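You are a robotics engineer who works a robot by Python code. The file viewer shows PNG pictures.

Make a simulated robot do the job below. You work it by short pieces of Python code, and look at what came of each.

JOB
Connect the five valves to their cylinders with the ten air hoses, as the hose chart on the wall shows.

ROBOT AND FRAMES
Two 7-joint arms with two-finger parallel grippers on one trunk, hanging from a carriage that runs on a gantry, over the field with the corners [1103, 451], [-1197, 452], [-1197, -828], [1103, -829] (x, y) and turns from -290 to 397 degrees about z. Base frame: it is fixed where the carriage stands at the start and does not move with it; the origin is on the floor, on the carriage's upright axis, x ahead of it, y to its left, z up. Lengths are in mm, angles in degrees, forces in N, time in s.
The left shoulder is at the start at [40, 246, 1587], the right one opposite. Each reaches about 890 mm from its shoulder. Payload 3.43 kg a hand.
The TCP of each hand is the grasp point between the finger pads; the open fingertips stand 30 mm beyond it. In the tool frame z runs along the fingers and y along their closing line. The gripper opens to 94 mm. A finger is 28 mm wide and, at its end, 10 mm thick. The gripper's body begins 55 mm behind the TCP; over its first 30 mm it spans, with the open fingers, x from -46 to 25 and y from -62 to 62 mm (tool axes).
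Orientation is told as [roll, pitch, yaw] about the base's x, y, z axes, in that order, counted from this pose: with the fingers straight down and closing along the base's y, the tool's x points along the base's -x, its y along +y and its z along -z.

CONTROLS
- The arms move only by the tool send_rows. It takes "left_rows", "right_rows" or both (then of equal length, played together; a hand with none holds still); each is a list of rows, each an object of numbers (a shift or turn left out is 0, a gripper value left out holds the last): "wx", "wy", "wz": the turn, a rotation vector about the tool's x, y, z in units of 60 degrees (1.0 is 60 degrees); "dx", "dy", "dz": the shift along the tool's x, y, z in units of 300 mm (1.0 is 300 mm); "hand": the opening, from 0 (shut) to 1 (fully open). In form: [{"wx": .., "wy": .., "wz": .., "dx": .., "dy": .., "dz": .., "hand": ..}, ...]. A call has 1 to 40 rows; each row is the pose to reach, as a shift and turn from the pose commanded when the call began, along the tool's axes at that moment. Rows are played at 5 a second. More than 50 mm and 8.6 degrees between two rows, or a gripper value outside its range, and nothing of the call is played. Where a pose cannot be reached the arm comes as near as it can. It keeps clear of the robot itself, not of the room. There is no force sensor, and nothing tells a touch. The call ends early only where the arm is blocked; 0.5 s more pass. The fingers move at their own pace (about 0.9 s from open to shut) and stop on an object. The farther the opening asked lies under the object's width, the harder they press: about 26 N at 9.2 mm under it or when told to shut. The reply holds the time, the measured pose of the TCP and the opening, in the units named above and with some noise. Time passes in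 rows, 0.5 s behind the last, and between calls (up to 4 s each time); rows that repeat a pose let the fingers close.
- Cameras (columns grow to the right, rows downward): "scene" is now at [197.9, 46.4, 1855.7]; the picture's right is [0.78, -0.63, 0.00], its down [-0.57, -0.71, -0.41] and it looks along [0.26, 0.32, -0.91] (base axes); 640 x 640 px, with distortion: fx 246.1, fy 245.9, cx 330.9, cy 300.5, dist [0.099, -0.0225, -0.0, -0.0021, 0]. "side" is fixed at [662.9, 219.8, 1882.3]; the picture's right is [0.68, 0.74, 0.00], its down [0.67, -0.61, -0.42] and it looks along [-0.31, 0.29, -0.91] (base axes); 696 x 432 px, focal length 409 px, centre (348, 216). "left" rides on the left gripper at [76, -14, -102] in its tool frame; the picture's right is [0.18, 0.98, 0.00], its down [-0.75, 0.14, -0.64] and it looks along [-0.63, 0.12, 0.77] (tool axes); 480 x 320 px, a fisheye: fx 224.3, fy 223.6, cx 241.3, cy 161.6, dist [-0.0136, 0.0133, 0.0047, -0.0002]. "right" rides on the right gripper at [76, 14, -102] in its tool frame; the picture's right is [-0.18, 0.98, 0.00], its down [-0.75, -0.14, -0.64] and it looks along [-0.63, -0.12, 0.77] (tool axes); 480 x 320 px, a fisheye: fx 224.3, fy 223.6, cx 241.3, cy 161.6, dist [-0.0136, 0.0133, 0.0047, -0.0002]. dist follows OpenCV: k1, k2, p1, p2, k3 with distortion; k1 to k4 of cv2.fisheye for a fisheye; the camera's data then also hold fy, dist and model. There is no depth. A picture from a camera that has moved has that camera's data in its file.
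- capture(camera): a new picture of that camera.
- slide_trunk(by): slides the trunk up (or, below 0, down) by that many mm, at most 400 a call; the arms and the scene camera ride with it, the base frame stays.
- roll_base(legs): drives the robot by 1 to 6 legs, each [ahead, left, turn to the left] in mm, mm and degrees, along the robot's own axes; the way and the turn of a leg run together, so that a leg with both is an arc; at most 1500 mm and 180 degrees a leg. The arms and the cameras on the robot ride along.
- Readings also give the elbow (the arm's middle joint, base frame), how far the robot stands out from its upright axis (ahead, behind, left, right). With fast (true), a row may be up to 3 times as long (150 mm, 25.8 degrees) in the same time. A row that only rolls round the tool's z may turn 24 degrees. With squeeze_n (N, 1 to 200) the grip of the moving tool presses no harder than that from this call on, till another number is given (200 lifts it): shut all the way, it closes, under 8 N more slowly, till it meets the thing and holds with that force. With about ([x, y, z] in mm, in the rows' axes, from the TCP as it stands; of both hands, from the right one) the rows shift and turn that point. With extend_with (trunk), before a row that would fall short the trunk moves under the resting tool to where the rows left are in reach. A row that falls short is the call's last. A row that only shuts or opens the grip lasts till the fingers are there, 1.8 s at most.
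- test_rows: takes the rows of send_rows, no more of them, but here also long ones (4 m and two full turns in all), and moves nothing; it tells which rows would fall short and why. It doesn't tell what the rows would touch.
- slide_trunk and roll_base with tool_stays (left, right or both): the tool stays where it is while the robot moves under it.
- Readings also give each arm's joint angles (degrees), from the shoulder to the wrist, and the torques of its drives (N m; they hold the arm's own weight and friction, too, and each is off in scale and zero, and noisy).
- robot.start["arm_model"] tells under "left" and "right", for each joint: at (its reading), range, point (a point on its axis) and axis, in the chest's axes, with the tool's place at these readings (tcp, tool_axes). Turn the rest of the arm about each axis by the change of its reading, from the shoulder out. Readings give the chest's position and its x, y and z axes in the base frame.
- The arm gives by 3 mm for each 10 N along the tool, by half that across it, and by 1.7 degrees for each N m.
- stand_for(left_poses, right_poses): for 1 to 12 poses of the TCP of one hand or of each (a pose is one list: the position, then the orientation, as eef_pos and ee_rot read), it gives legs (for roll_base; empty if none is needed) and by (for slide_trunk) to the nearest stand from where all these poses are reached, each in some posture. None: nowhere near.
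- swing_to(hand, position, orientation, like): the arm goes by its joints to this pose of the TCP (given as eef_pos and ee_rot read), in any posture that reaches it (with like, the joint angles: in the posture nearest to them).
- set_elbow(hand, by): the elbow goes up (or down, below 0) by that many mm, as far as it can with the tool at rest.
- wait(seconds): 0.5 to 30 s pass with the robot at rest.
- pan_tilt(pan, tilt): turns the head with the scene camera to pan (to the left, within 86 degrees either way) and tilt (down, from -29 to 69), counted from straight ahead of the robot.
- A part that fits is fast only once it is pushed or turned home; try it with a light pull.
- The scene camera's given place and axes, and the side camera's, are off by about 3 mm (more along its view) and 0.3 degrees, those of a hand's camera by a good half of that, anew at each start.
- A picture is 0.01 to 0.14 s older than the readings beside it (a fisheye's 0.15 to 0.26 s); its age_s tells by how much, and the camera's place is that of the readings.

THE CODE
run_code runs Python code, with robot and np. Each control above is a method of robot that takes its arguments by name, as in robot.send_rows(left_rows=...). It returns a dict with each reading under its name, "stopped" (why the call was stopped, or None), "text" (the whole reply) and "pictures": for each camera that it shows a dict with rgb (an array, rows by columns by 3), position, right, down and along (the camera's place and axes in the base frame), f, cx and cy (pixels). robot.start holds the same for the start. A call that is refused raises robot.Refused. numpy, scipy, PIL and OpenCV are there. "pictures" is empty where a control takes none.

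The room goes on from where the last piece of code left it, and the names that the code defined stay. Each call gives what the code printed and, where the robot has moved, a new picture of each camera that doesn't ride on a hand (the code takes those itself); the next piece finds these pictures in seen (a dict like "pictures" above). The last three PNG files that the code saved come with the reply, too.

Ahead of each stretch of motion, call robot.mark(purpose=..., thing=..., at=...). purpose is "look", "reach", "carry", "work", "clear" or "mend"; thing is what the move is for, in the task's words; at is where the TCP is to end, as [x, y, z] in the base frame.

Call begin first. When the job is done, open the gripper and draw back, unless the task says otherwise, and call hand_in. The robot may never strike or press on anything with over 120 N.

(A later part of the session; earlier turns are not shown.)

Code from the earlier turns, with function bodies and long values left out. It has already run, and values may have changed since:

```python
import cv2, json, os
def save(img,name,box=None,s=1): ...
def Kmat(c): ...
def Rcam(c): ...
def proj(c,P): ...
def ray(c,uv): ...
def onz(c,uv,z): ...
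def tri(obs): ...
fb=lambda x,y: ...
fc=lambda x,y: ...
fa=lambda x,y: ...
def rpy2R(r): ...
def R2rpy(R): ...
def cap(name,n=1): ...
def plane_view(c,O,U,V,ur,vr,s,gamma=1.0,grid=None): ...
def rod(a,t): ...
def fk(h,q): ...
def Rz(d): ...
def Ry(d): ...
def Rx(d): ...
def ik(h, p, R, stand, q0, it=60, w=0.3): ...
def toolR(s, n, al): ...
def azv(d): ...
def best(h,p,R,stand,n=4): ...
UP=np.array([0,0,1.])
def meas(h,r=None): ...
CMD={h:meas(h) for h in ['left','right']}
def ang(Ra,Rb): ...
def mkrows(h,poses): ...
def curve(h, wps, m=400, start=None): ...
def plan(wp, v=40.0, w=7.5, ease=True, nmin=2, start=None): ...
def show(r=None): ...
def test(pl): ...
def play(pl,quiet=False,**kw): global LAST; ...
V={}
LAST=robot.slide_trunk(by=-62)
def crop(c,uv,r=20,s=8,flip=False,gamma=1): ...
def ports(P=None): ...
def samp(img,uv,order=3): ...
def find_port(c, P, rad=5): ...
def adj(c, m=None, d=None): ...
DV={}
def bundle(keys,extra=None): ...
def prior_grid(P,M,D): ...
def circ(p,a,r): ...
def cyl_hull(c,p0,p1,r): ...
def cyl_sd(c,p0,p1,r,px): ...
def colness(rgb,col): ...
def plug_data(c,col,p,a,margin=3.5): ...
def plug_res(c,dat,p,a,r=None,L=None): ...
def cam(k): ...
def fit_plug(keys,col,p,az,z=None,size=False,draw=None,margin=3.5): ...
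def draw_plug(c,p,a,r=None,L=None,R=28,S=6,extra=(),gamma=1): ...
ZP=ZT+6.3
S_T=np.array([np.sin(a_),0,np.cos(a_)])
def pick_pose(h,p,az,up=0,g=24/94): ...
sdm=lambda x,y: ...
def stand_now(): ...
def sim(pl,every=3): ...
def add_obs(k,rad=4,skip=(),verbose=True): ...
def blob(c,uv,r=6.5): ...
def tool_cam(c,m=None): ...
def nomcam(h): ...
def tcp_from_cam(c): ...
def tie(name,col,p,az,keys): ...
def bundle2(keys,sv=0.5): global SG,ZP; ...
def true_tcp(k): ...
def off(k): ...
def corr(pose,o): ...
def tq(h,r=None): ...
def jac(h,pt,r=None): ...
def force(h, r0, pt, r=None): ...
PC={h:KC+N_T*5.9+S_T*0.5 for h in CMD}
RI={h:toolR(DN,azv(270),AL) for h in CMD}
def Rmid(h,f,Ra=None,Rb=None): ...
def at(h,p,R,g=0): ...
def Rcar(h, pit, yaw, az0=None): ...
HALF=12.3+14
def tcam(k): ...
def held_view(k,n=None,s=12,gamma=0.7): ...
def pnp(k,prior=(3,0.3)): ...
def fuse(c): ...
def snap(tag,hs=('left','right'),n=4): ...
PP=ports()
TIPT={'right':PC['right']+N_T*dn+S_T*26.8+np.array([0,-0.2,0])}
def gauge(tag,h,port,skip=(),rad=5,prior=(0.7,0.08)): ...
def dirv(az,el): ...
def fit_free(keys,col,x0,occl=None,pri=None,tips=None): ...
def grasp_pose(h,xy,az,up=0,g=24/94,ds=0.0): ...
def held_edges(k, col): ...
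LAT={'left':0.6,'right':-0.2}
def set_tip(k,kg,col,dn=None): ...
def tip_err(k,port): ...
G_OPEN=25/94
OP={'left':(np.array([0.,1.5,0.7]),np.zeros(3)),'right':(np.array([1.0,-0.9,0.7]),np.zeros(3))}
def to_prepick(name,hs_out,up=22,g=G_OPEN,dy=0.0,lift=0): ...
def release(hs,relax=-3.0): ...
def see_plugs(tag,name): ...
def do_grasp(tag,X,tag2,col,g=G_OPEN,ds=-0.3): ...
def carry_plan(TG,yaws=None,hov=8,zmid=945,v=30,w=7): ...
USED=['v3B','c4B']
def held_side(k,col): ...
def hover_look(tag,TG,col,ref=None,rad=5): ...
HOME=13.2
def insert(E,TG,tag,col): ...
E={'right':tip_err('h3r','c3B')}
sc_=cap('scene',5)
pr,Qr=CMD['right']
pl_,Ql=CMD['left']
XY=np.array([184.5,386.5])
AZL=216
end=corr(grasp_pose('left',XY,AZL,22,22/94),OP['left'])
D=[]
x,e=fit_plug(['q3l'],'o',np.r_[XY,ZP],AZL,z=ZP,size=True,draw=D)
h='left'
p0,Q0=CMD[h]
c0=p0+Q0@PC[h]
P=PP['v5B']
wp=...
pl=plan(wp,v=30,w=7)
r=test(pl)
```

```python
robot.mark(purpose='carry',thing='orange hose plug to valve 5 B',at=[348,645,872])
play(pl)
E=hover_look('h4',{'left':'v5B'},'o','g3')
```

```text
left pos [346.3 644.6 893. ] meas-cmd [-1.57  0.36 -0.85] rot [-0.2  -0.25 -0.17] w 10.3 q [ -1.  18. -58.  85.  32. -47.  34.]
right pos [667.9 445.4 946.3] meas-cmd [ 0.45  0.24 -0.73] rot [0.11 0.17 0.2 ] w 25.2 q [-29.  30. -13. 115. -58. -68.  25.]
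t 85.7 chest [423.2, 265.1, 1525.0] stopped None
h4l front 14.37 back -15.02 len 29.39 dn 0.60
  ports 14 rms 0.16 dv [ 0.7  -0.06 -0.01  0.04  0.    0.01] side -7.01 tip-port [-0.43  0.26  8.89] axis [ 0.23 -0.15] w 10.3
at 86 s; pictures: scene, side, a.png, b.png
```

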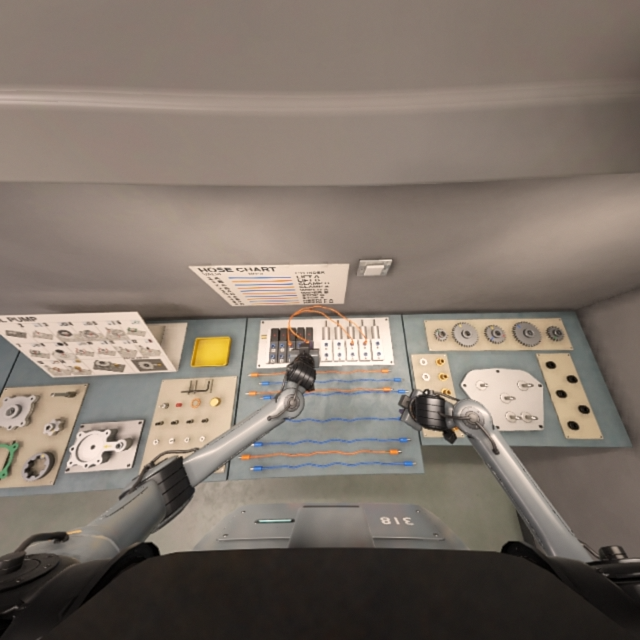

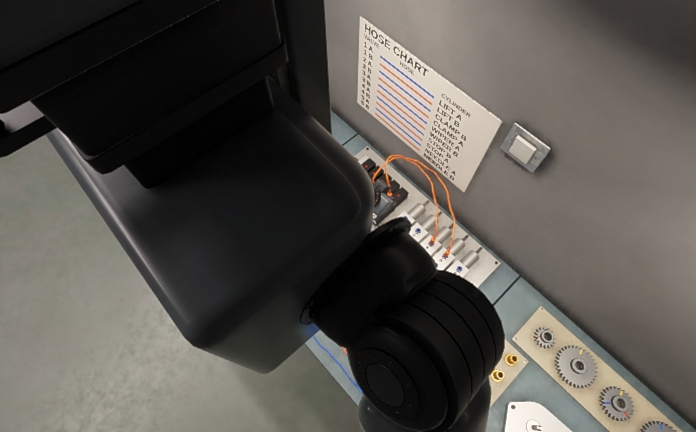

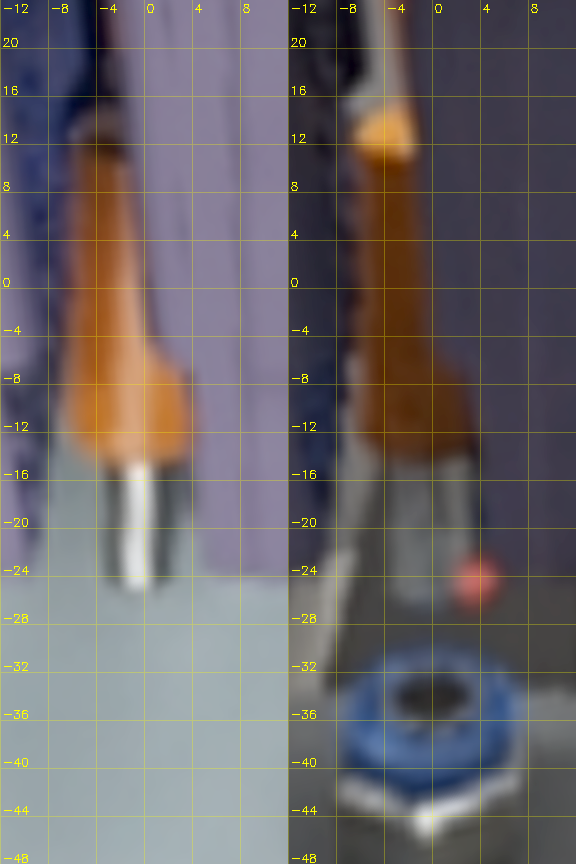

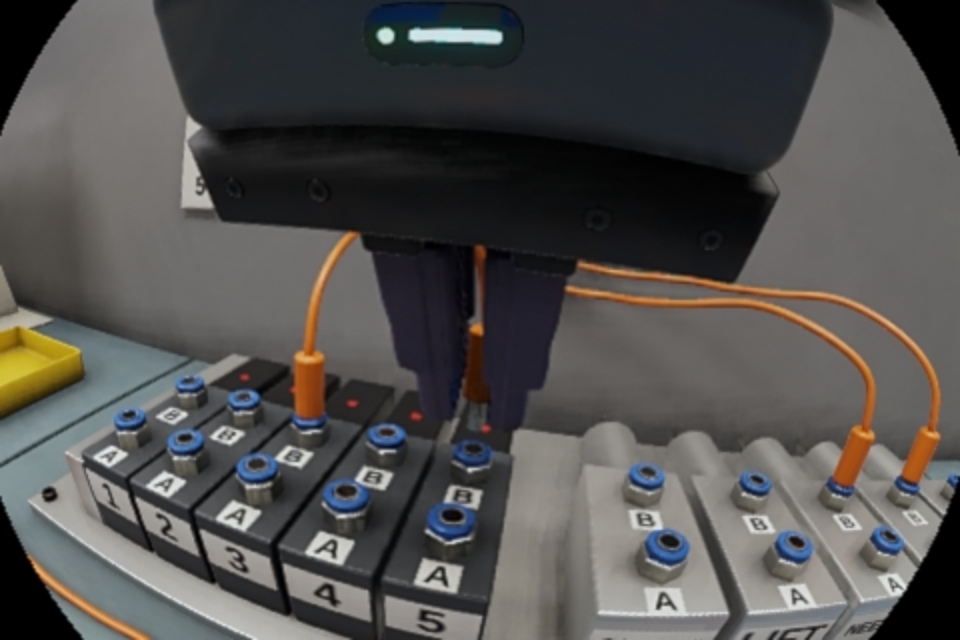

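```python
robot.mark(purpose='work',thing='orange hose plug home in valve 5 B',at=list(CMD['left'][0]-E['left']-[0,0,13]))
ok=insert(E,{'left':'v5B'},'h4','o')
pl=to_prepick('o5',['left']); r=test(pl); sim(pl,5)
```

```text
h4al 13 ports; tip-port [-0.12  0.54 -3.26]
   F [-0.24 -0.02  3.31] edges [ 14.43 -15.04]
h4bl 13 ports; tip-port [  0.03   0.47 -12.95]
   F [-3.73 -5.4  17.47]
h4cl 13 ports; tip-port [ -0.08   0.3  -13.03]
   F [-0.48  2.41 -7.85] edges [ 14.19 -14.97]
left pos [347.6 644.9 871. ] meas-cmd [-0.71  0.92 -3.52] rot [-0.   0.   0.1] w 10.3 q [  0.  16. -59.  79.  32. -44.  36.]
right pos [668.1 444.8 946.1] meas-cmd [ 0.65 -0.36 -0.93] rot [0.11 0.17 0.2 ] w 25.2 q [-29.  30. -13. 115. -58. -68.  25.]
t 89.2 chest [423.1, 266.3, 1524.8] stopped None
ok True
21 rows: every row is in reach
left 0 tcp [348. 640. 882.] q [ -0.  17. -60.  82.  33. -46.  35.] e 0.0 m 40 elbow [ 104.  329. 1193.] w5 [ 316.  462. 1056.] w6 [ 348.  531. 1038.]
left 5 tcp [294. 531. 909.] q [-10.  37. -56. 105.   7. -54.  35.] e 0.0 m 39 elbow [  -3.  287. 1238.] w5 [ 213.  421. 1111.] w6 [ 272.  466. 1086.]
left 10 tcp [222. 451. 912.] q [-11.  44. -46. 109. -44. -60.  44.] e 0.0 m 35 elbow [ -41.  291. 1265.] w5 [ 151.  460. 1140.] w6 [ 219.  450. 1102.]
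left 15 tcp [174. 356. 883.] q [-10.  37. -59. 100. -50. -88.  37.] e 0.0 m 27 elbow [  -7.  285. 1241.] w5 [ 199.  402. 1083.] w6 [ 262.  368. 1051.]
left 20 tcp [153. 304. 831.] q [  -4.   22.  -76.   69.  -40. -104.   31.] e 0.0 m 11 elbow [  78.  300. 1200.] w5 [256. 343. 982.] w6 [309. 304. 940.]
right 0 tcp [667. 445. 947.] q [-29.  31. -13. 115. -59. -68.  26.] e 0.0 m 25 elbow [ 833.  181. 1251.] w5 [ 739.  436. 1167.] w6 [ 667.  445. 1137.]
right 5 tcp [663. 426. 932.] q [-25.  35. -23. 113. -54. -70.  26.] e 0.0 m 30 elbow [ 852.  199. 1256.] w5 [ 723.  431. 1153.] w6 [ 651.  433. 1121.]
right 10 tcp [656. 393. 905.] q [-18.  38. -41. 108. -45. -77.  23.] e 0.0 m 36 elbow [ 863.  230. 1253.] w5 [ 687.  413. 1123.] w6 [ 617.  407. 1090.]
right 15 tcp [639. 344. 865.] q [ -6.  30. -67.  92. -36. -95.  23.] e 0.0 m 20 elbow [ 816.  276. 1218.] w5 [ 603.  377. 1058.] w6 [ 535.  358. 1024.]
right 20 tcp [624. 306. 831.] q [  -1.   14.  -81.   64.  -30. -107.   22.] e 0.0 m 8 elbow [ 721.  295. 1188.] w5 [527. 334. 983.] w6 [468. 306. 940.]
at 89 s; pictures: scene, side, a.png
```

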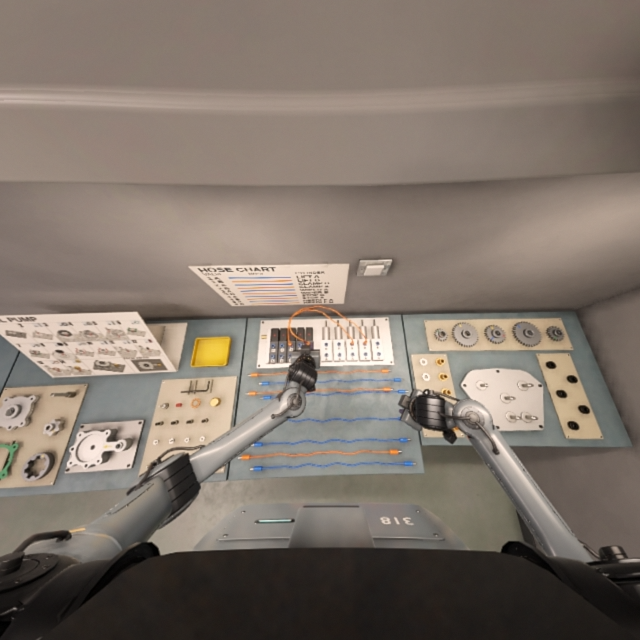

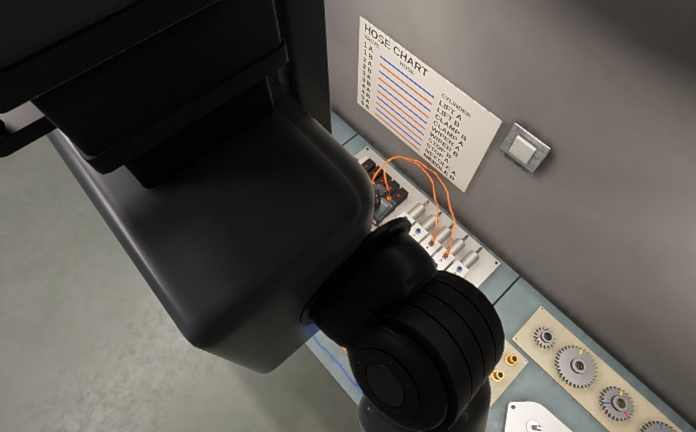

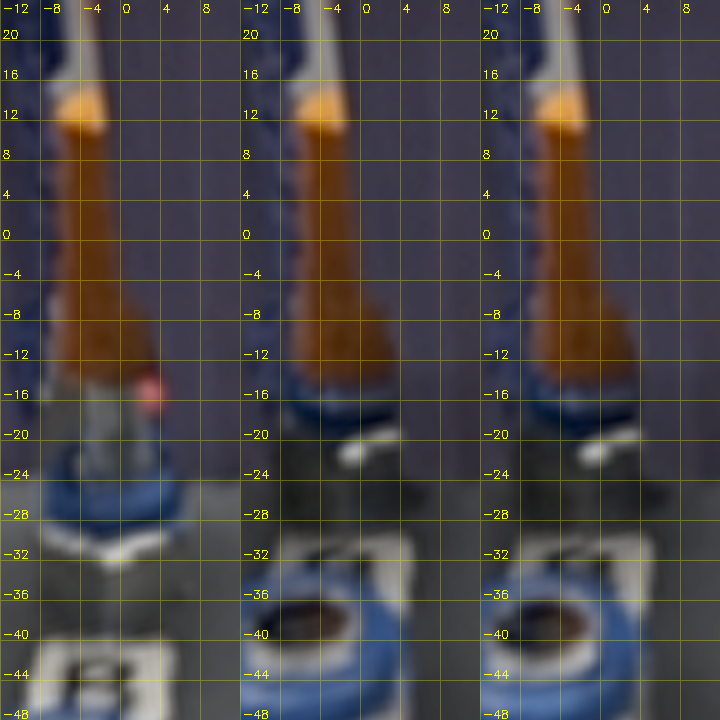

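```python
USED.append('v5B')
robot.mark(purpose='clear',thing='orange hose plug in valve 5 B',at=list(CMD['left'][0]+[0,-17,24]))
release(['left'])
robot.mark(purpose='reach',thing='orange hose for valve 1 B and LIFT B',at=[625,305,809])
play(pl)
X=see_plugs('q4','o5')
```

```text
left pos [151.5 305.9 830.7] meas-cmd [-1.66  2.22  0.1 ] rot [ 0.06 -0.   -0.08] w 25.1 q [  -4.   22.  -76.   68.  -41. -103.   32.]
right pos [625.5 305.1 830.3] meas-cmd [ 1.49 -1.14 -0.3 ] rot [ 0.23 -0.   -0.27] w 25.2 q [  -1.   14.  -81.   64.  -28. -106.   21.]
t 94.5 chest [423.0, 266.1, 1525.9] stopped None
q4l [134.71 304.11 786.89 180.28   6.16  24.65] 0.09 vs [136.1 305.2] off [-1.02  2.31  0.69] [ 0.04 -0.03 -0.06]
q4r [643.05 304.2  786.89  -1.16   5.51  25.53] 0.09 vs [642.1 305.3] off [ 1.22 -0.93  0.19] [ 0.2  -0.05 -0.23]
at 95 s; pictures: scene, side, a.png
```

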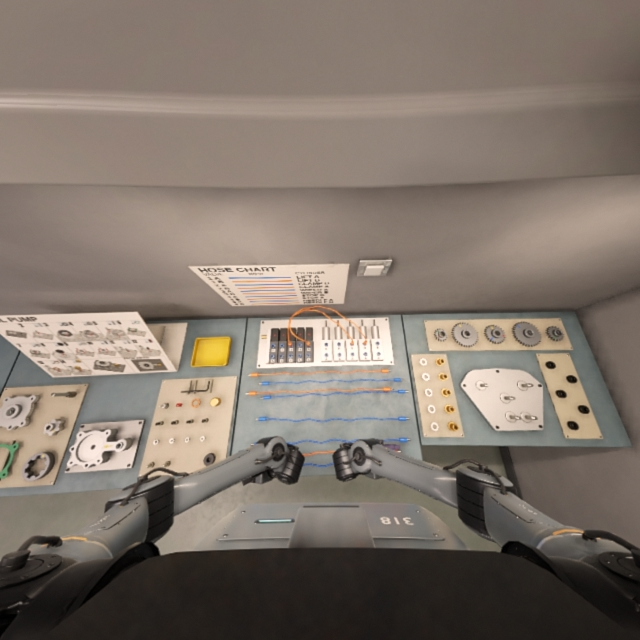

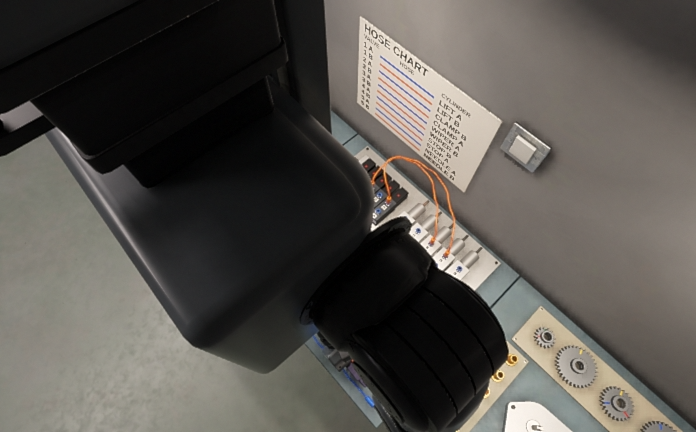

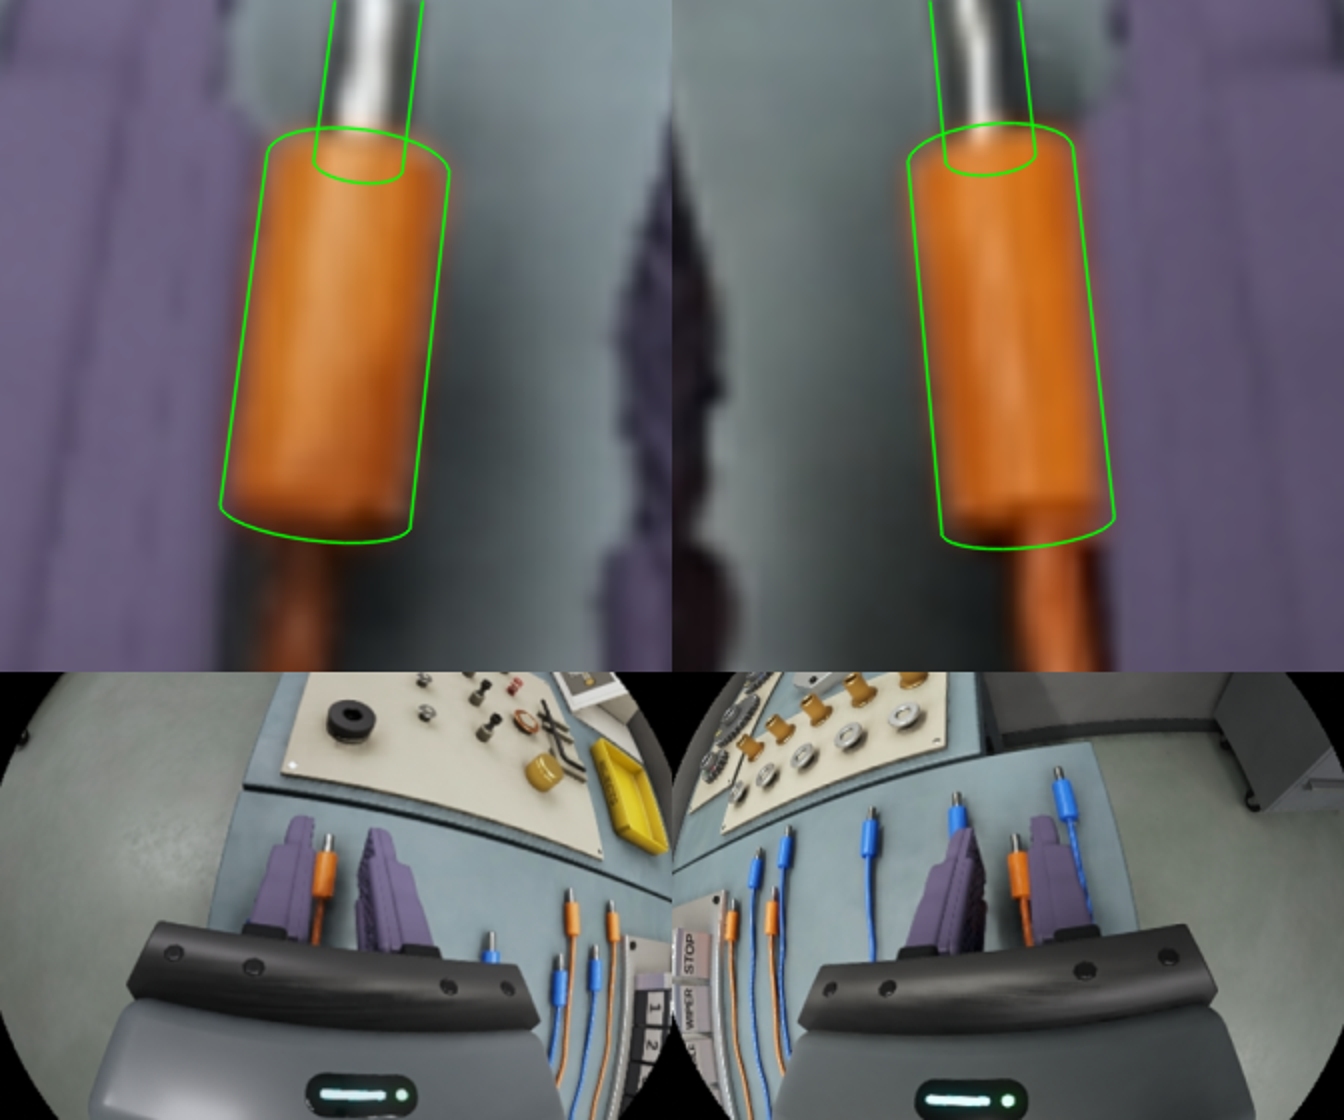

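```python
_cap=cap
def cap(name,n=1):
    robot.capture(camera=name); return _cap(name,n)
ok=do_grasp('q4',X,'g4','o',ds=1.3)
def carry_plan(TG,yaws=None,hov=8,zmid=945,v=30,w=7,back=18,zpre=42):
    wp={}
    for h in TG:
        sg=1 if h=='left' else -1; p0,Q0=CMD[h]; c0=p0+Q0@PC[h]; P=PP[TG[h]]; yw=(yaws or {}).get(h,90)
        m=c0+(P-c0)*[0.45,0.45,0]; m[2]=zmid
        wp[h]=[at(h,c0+[sg*10,3,26],Rcar(h,13,0)),at(h,m,Rcar(h,58,33*yw/90)),at(h,P+[-sg*8,-back,HALF+zpre],Rcar(h,86,yw*0.9)),at(h,P+[0,0,HALF+hov],Rcar(h,90,yw))]
    return plan(wp,v=v,w=w)
TG={'left':'v1B','right':'c2B'}
pl=carry_plan(TG); r=test(pl); sim(pl,3)
save(np.hstack([held_view(k) for k in ['g4l','g4r']]),'a.png')
```

```text
left pos [152.1 303.5 808.5] meas-cmd [ 0.62  1.63 -0.1 ] rot [0.04 0.07 0.06] w 10.4 q [ -1.  19. -80.  61. -39. -98.  32.]
right pos [624.9 307.  808.6] meas-cmd [-1.19  1.55  0.3 ] rot [ 0.14 -0.05 -0.25] w 10.6 q [   0.   11.  -83.   56.  -27. -102.   21.]
t 96.5 chest [422.9, 266.5, 1525.9] stopped None
left force [ 0.21 -1.    7.3 ] dq6 0.94 tcp z 809.2 edges [ 14.49 -16.41]
right force [-0.15  3.87  5.37] dq6 1.14 tcp z 808.8 edges [ 15.   -16.07]
22 rows: every row is in reach
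left 0 tcp [152. 302. 812.] q [ -2.  21. -80.  64. -40. -98.  33.] e 0.0 m 17 elbow [  88.  311. 1198.] w5 [256. 344. 971.] w6 [305. 303. 926.]
left 3 tcp [157. 313. 860.] q [ -2.  37. -78.  92. -43. -90.  35.] e 0.0 m 25 elbow [  -1.  312. 1236.] w5 [ 212.  358. 1052.] w6 [ 266.  314. 1016.]
left 6 tcp [158. 364. 920.] q [ -9.  50. -61. 113. -45. -77.  37.] e 0.0 m 31 elbow [ -65.  298. 1288.] w5 [ 153.  402. 1138.] w6 [ 215.  369. 1101.]
left 9 tcp [158. 429. 964.] q [-14.  56. -42. 121. -54. -59.  49.] e 0.0 m 23 elbow [ -91.  292. 1318.] w5 [ 108.  456. 1197.] w6 [ 168.  430. 1154.]
left 12 tcp [166. 503. 969.] q [-12.  58. -38. 117. -45. -45.  55.] e 0.0 m 27 elbow [ -98.  304. 1327.] w5 [  80.  489. 1205.] w6 [ 141.  483. 1156.]
left 15 tcp [180. 568. 956.] q [-12.  53. -37. 112. -26. -43.  54.] e 0.0 m 32 elbow [ -82.  299. 1307.] w5 [  84.  490. 1178.] w6 [ 146.  511. 1134.]
left 18 tcp [197. 620. 934.] q [-11.  44. -41. 105.  -2. -44.  49.] e 0.0 m 39 elbow [ -42.  294. 1267.] w5 [ 125.  480. 1131.] w6 [ 178.  528. 1099.]
left 21 tcp [212. 644. 894.] q [ -7.  34. -47.  93.  17. -41.  45.] e 0.0 m 51 elbow [   8.  301. 1231.] w5 [ 176.  471. 1077.] w6 [ 212.  535. 1049.]
right 0 tcp [626. 305. 812.] q [  -0.   12.  -83.   60.  -27. -101.   21.] e 0.0 m 14 elbow [ 713.  302. 1188.] w5 [529. 335. 973.] w6 [473. 308. 925.]
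right 3 tcp [617. 317. 860.] q [ -2.  28. -79.  89. -32. -97.  22.] e 0.0 m 18 elbow [ 801.  292. 1212.] w5 [ 573.  345. 1049.] w6 [ 508.  317. 1016.]
right 6 tcp [602. 367. 920.] q [-11.  36. -60. 110. -31. -89.  17.] e 0.0 m 26 elbow [ 849.  255. 1240.] w5 [ 619.  379. 1126.] w6 [ 545.  372. 1101.]
right 9 tcp [583. 432. 964.] q [-28.  26. -28. 119. -34. -82.   6.] e 0.0 m 25 elbow [ 800.  176. 1237.] w5 [ 646.  404. 1168.] w6 [ 574.  432. 1154.]
right 12 tcp [552. 504. 969.] q [-27.  14. -18. 115. -34. -75.   7.] e 0.0 m 29 elbow [ 737.  176. 1216.] w5 [ 640.  439. 1164.] w6 [ 577.  484. 1156.]
right 15 tcp [515. 568. 956.] q [-16.  21. -35. 108.  -8. -63.  17.] e 0.0 m 36 elbow [ 770.  235. 1207.] w5 [ 604.  457. 1144.] w6 [ 549.  511. 1134.]
right 18 tcp [482. 620. 934.] q [ -6.  17. -52.  96.  22. -54.  20.] e 0.0 m 40 elbow [ 747.  286. 1195.] w5 [ 539.  460. 1110.] w6 [ 502.  528. 1099.]
right 21 tcp [466. 644. 894.] q [ -1.   9. -57.  79.  36. -45.  26.] e 0.0 m 32 elbow [ 699.  312. 1187.] w5 [ 490.  463. 1066.] w6 [ 466.  535. 1049.]
at 97 s; pictures: scene, side, a.png
```

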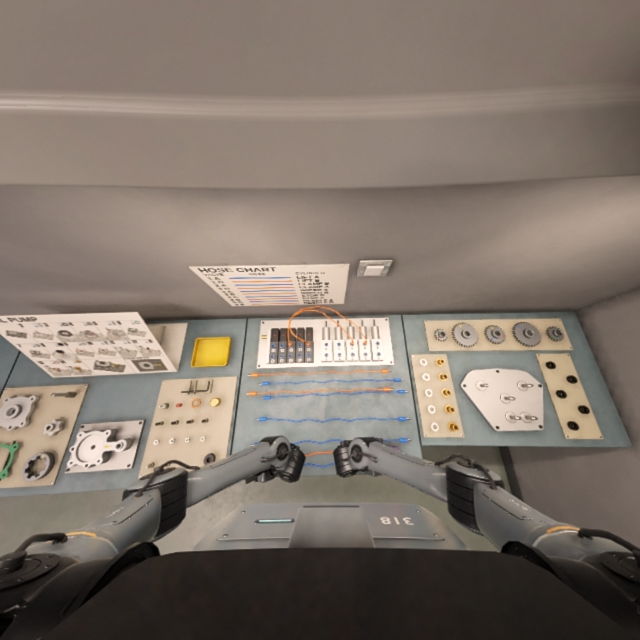

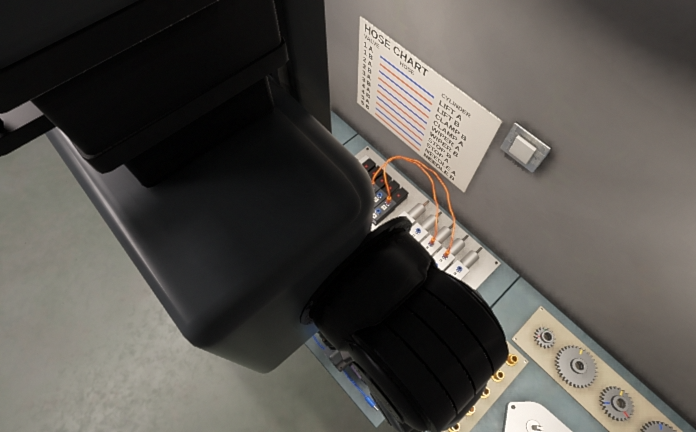

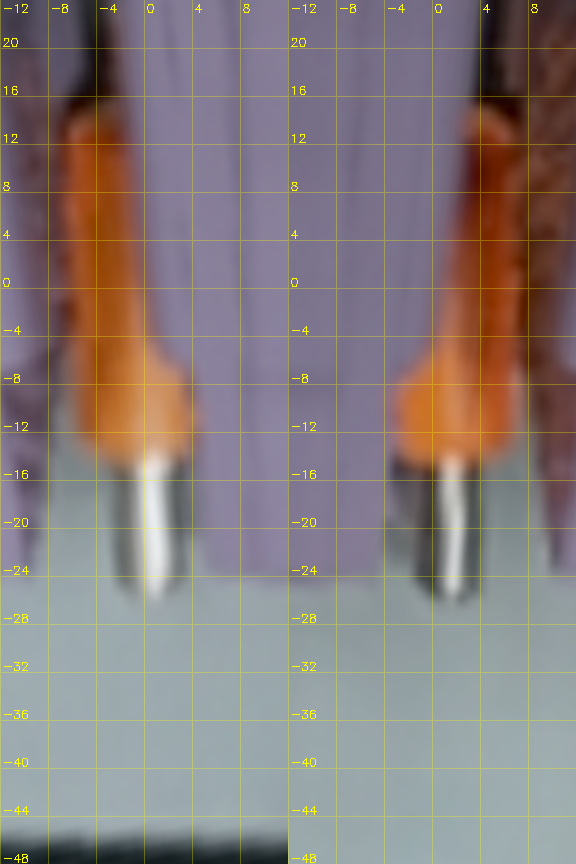

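```python
robot.mark(purpose='carry',thing='orange hose to valve 1 B and LIFT B',at=[466,645,872])
play(pl)
E=hover_look('h5',TG,'o','g4')
```

```text
left pos [211.9 644.8 892.2] meas-cmd [ 0.08  0.53 -1.65] rot [-0.   -0.25 -0.27] w 10.3 q [ -7.  35. -48.  93.  16. -41.  46.]
right pos [465.1 643.9 894.9] meas-cmd [-0.9  -0.3   1.05] rot [ 0.1  -0.25  0.13] w 10.6 q [ -3.   7. -54.  80.  36. -43.  21.]
t 101.4 chest [424.0, 264.9, 1526.4] stopped None
h5l front 13.76 back -15.45 len 29.21 dn 0.60
  ports 9 rms 0.16 dv [-0.35 -0.5  -0.09  0.01  0.02  0.04] side -5.91 tip-port [-0.38 -0.43  8.97] axis [ 0.22 -0.06] w 10.3
h5r front 14.39 back -15.31 len 29.70 dn 0.60
  ports 13 rms 0.19 dv [ 0.73  0.03 -0.14  0.02 -0.03  0.07] side 7.42 tip-port [-0.05 -0.64 10.68] axis [0.19 0.14] w 10.6
at 102 s; pictures: scene, side, a.png, b.png
```

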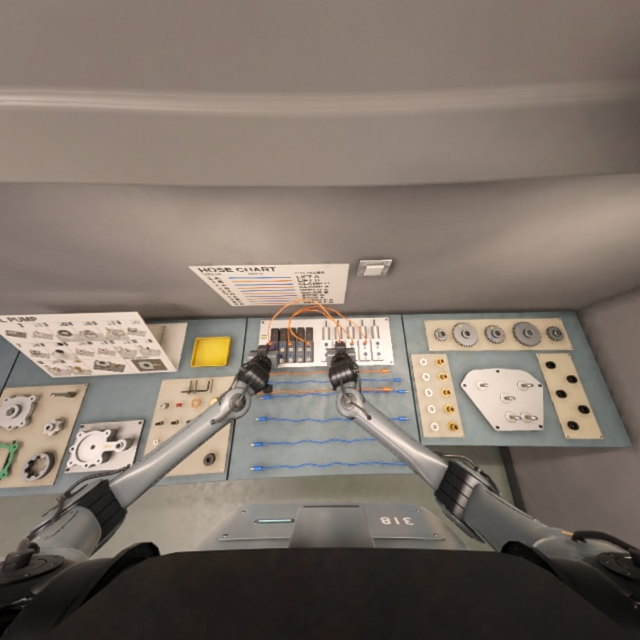

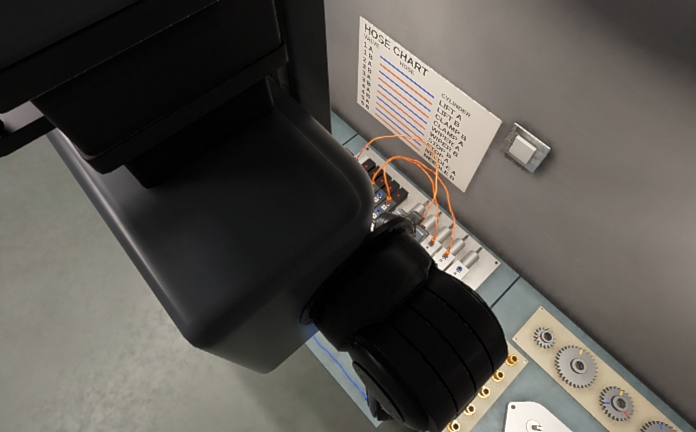

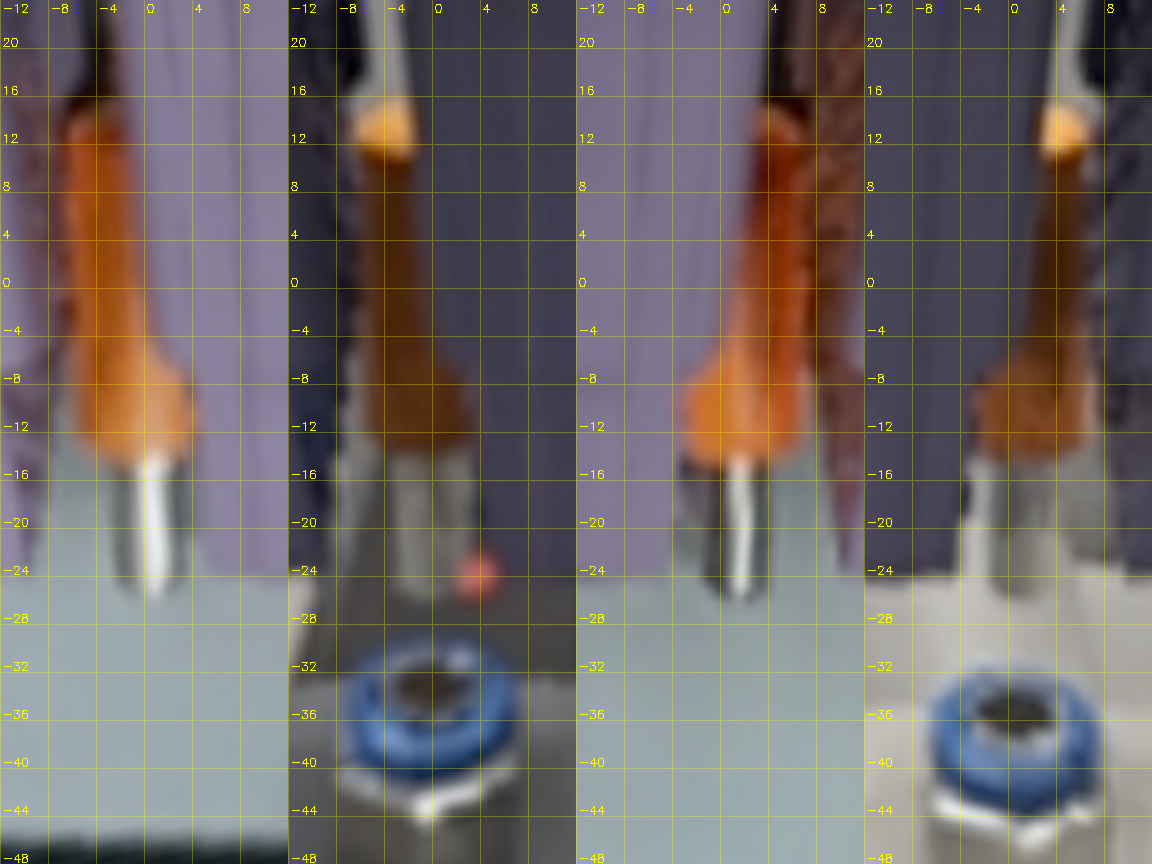

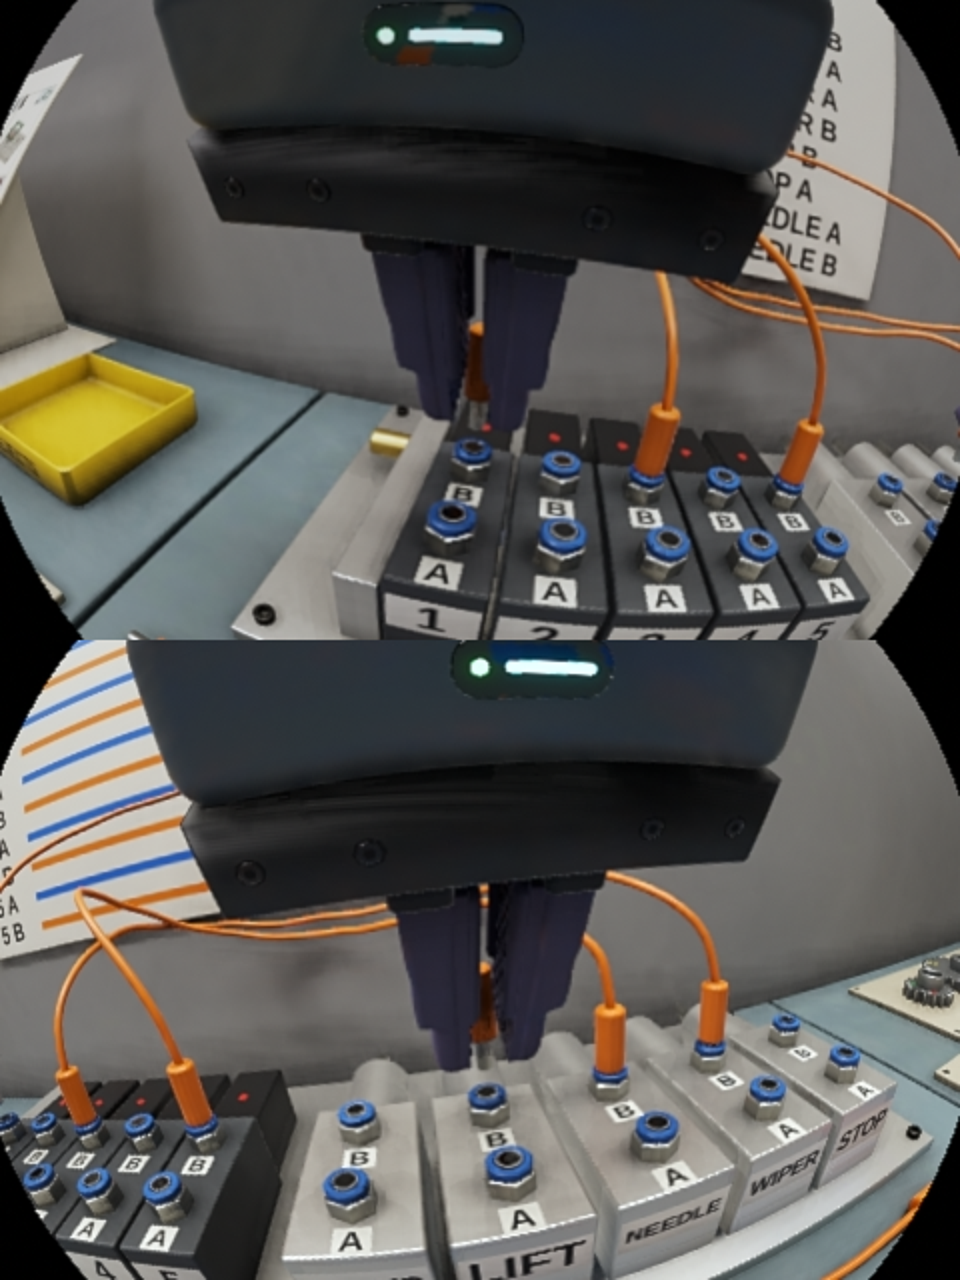

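```python
def aim(tag,TG,col,lat,dn=0.75):
    E={}
    for h in TG:
        LAT[h]=lat[h]; set_tip(tag+h[0],None,col,dn); E[h]=tip_err(tag+h[0],TG[h])
    print(E); return E
E=aim('h5',TG,'o',{'left':0.2,'right':-0.7})
robot.mark(purpose='work',thing='orange hose plugs home in valve 1 B and LIFT B',at=list(CMD['right'][0]-E['right']-[0,0,13]))
ok=insert(E,TG,'h5','o')
```

```text
h5l front 13.76 back -15.45 len 29.21 dn 0.75
h5r front 14.39 back -15.31 len 29.70 dn 0.75
{'left': array([ 0.02, -0.58,  9.04]), 'right': array([ 0.25, -0.78, 10.75])}
h5al 8 ports; tip-port [ 0.23  0.39 -0.56]
   F [-1.21 -5.67 14.54] edges [ 13.93 -15.42]
h5ar 7 ports; tip-port [-0.18 -0.27 -4.11]
   F [ 1.54 -0.91  3.22] edges [ 14.53 -15.23]
left pos [212.5 645.  883.3] meas-cmd [0.69 0.14 3.99] rot [ 0.4  -0.33  0.17] w 10.3 q [ -6.  33. -48.  90.  17. -39.  46.]
right pos [465.  643.9 878.4] meas-cmd [-0.74 -1.09  0.8 ] rot [ 0.2  -0.24  0.13] w 10.6 q [ -2.   6. -53.  75.  35. -40.  22.]
t 103.4 chest [423.8, 264.8, 1526.5] stopped None
ok False
at 103 s; pictures: scene, side, a.png
```

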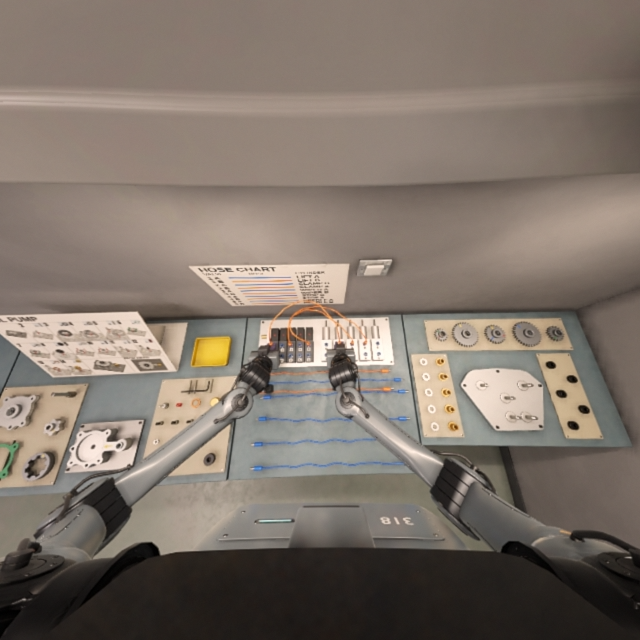

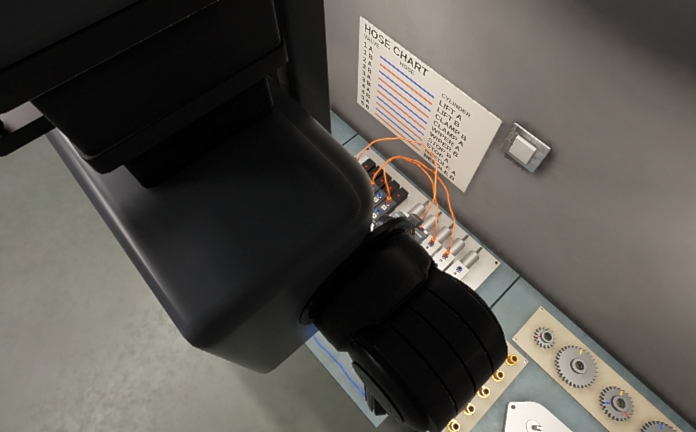

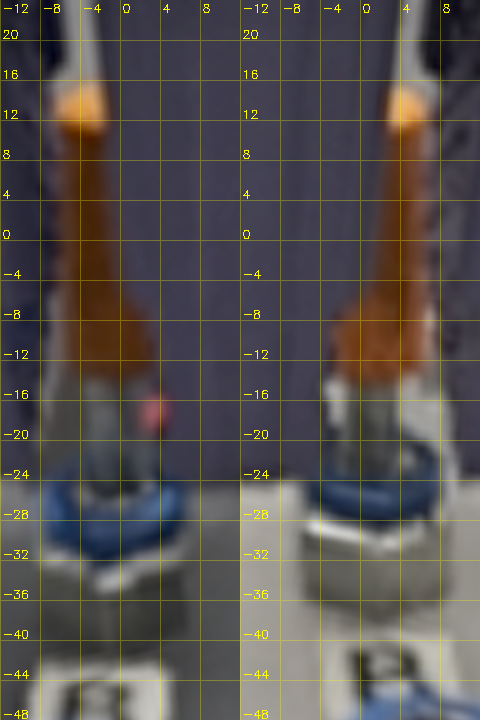

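```python
def overlay(k,port,R=14,S=22,gamma=0.55):
    h=V[k]['hand']; c=cam(k); p,Q=true_tcp(k); tip=p+Q@TIPT[h]; uv=proj(c,PP[port]+[0,0,2]); im=crop(c,uv,R,S,gamma=gamma); raw=im.copy()
    for pts,col in [(circ(PP[port],UP,3.6),(0,255,0)),(circ(tip,Q@S_T,3.0),(255,0,0)),(circ(tip-Q@S_T*8,Q@S_T,3.0),(255,0,0))]:
        cv2.polylines(im,[np.round((proj(c,pts)-uv+R)*S*16).astype(np.int32)],True,col,1,cv2.LINE_AA,4)
    return np.vstack([raw[::-1,::-1],im[::-1,::-1]])
snap('h5d',('left',),10); add_obs('h5dl',5,skip=USED+['v1B']); DV['h5dl']=pnp('h5dl',(0.7,0.08))[0]; print(tip_err('h5dl','v1B'),pnp('h5dl',(0.7,0.08)))
save(np.hstack([overlay('h5dl','v1B'),overlay('h5l','v1B')]),'a.png')
```

```text
h5dl ['v1A -0.0 0.3 (89)', 'c1B 1.7 0.8 (70)', 'v2A 0.6 0.5 (90)', 'v2B 0.6 0.5 (101)', 'v3A 0.6 0.2 (106)', 'v4A 0.8 0.4 (116)', 'v4B 0.9 0.5 (89)', 'v5A 1.0 0.3 (104)']
[ 0.23  0.38 -0.56] (array([-0.26,  0.3 , -0.47, -0.01,  0.01,  0.01]), np.float64(0.15691454461842072), array([0.17, 0.21, 0.21, 0.07, 0.05, 0.06]))
at 103 s; pictures: a.png
```

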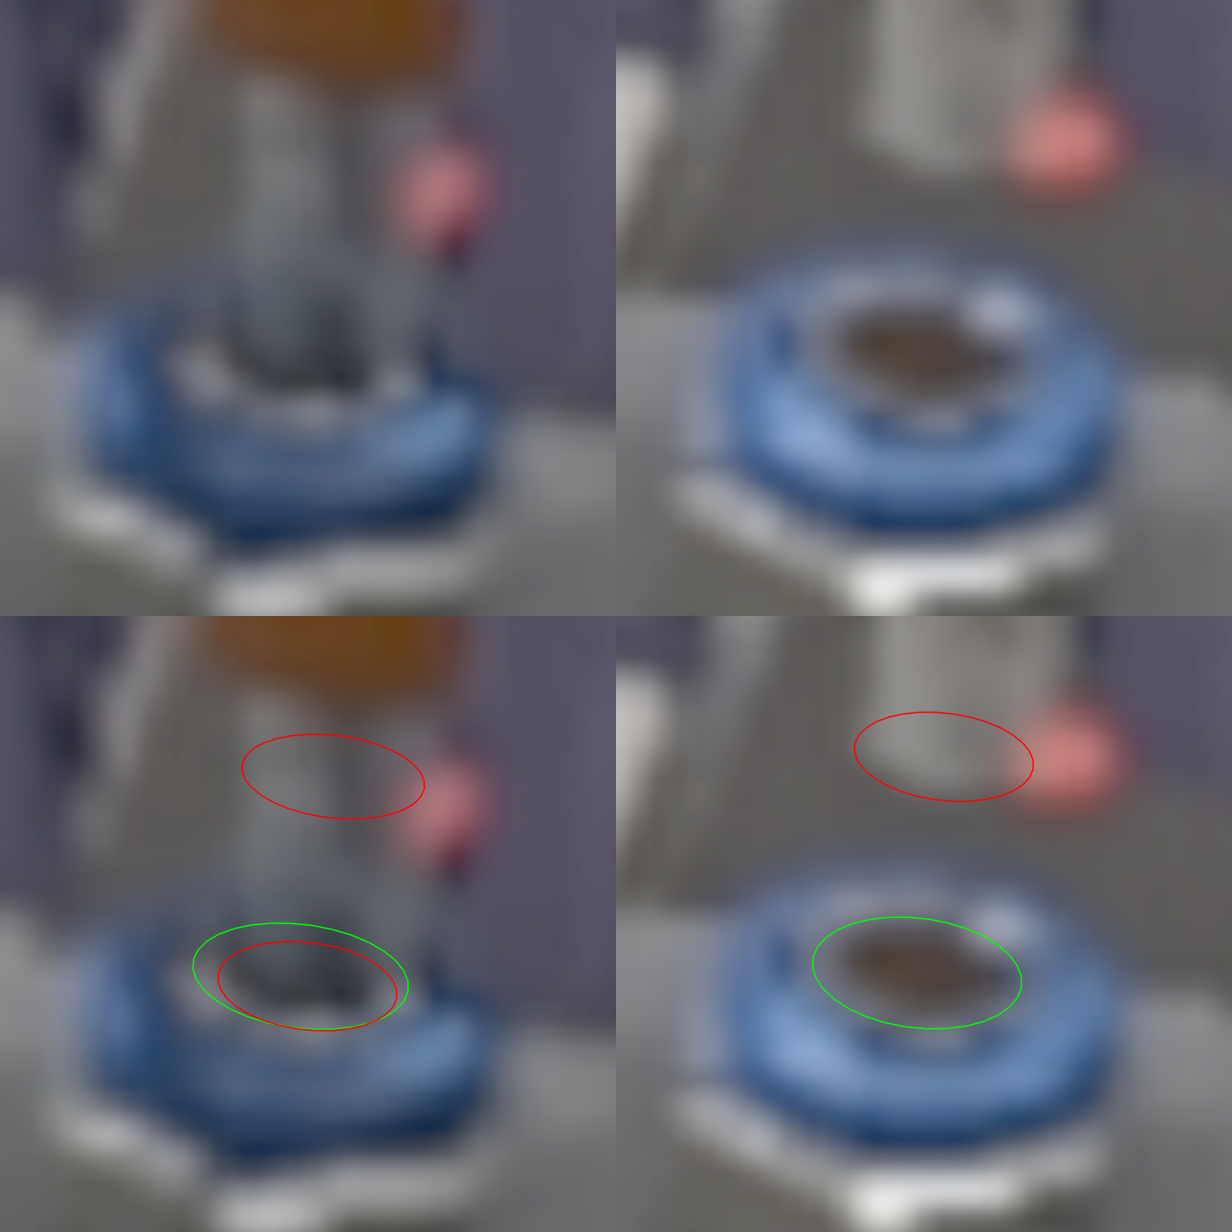

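```python
h='left'; p0,Q0=CMD[h]; r0=V['h5l']['read']
robot.mark(purpose='mend',thing='orange hose plug into valve 1 B',at=list(p0+[-0.9,-0.4,0]))
play({h:[(p0+[0,0,4.5],Q0,0),(p0+[-0.9,-0.4,5.0],Q0,0),(p0+[-0.9,-0.4,2.5],Q0,0),(p0+[-0.9,-0.4,0],Q0,0)]},True)
e=gauge('h5e',h,'v1B',USED+['c2B']); print(force(h,r0,PP['v1B'])[0],held_edges('h5el','o'))
save(np.hstack([overlay('h5dl','v1B'),overlay('h5el','v1B')]),'a.png')
```

```text
h5el 8 ports; tip-port [ 0.11 -0.55 -1.89]
[-0.38 -6.66 13.81] (np.float64(13.953025612615761), np.float64(-15.412143602653423))
at 105 s; pictures: scene, side, a.png
```

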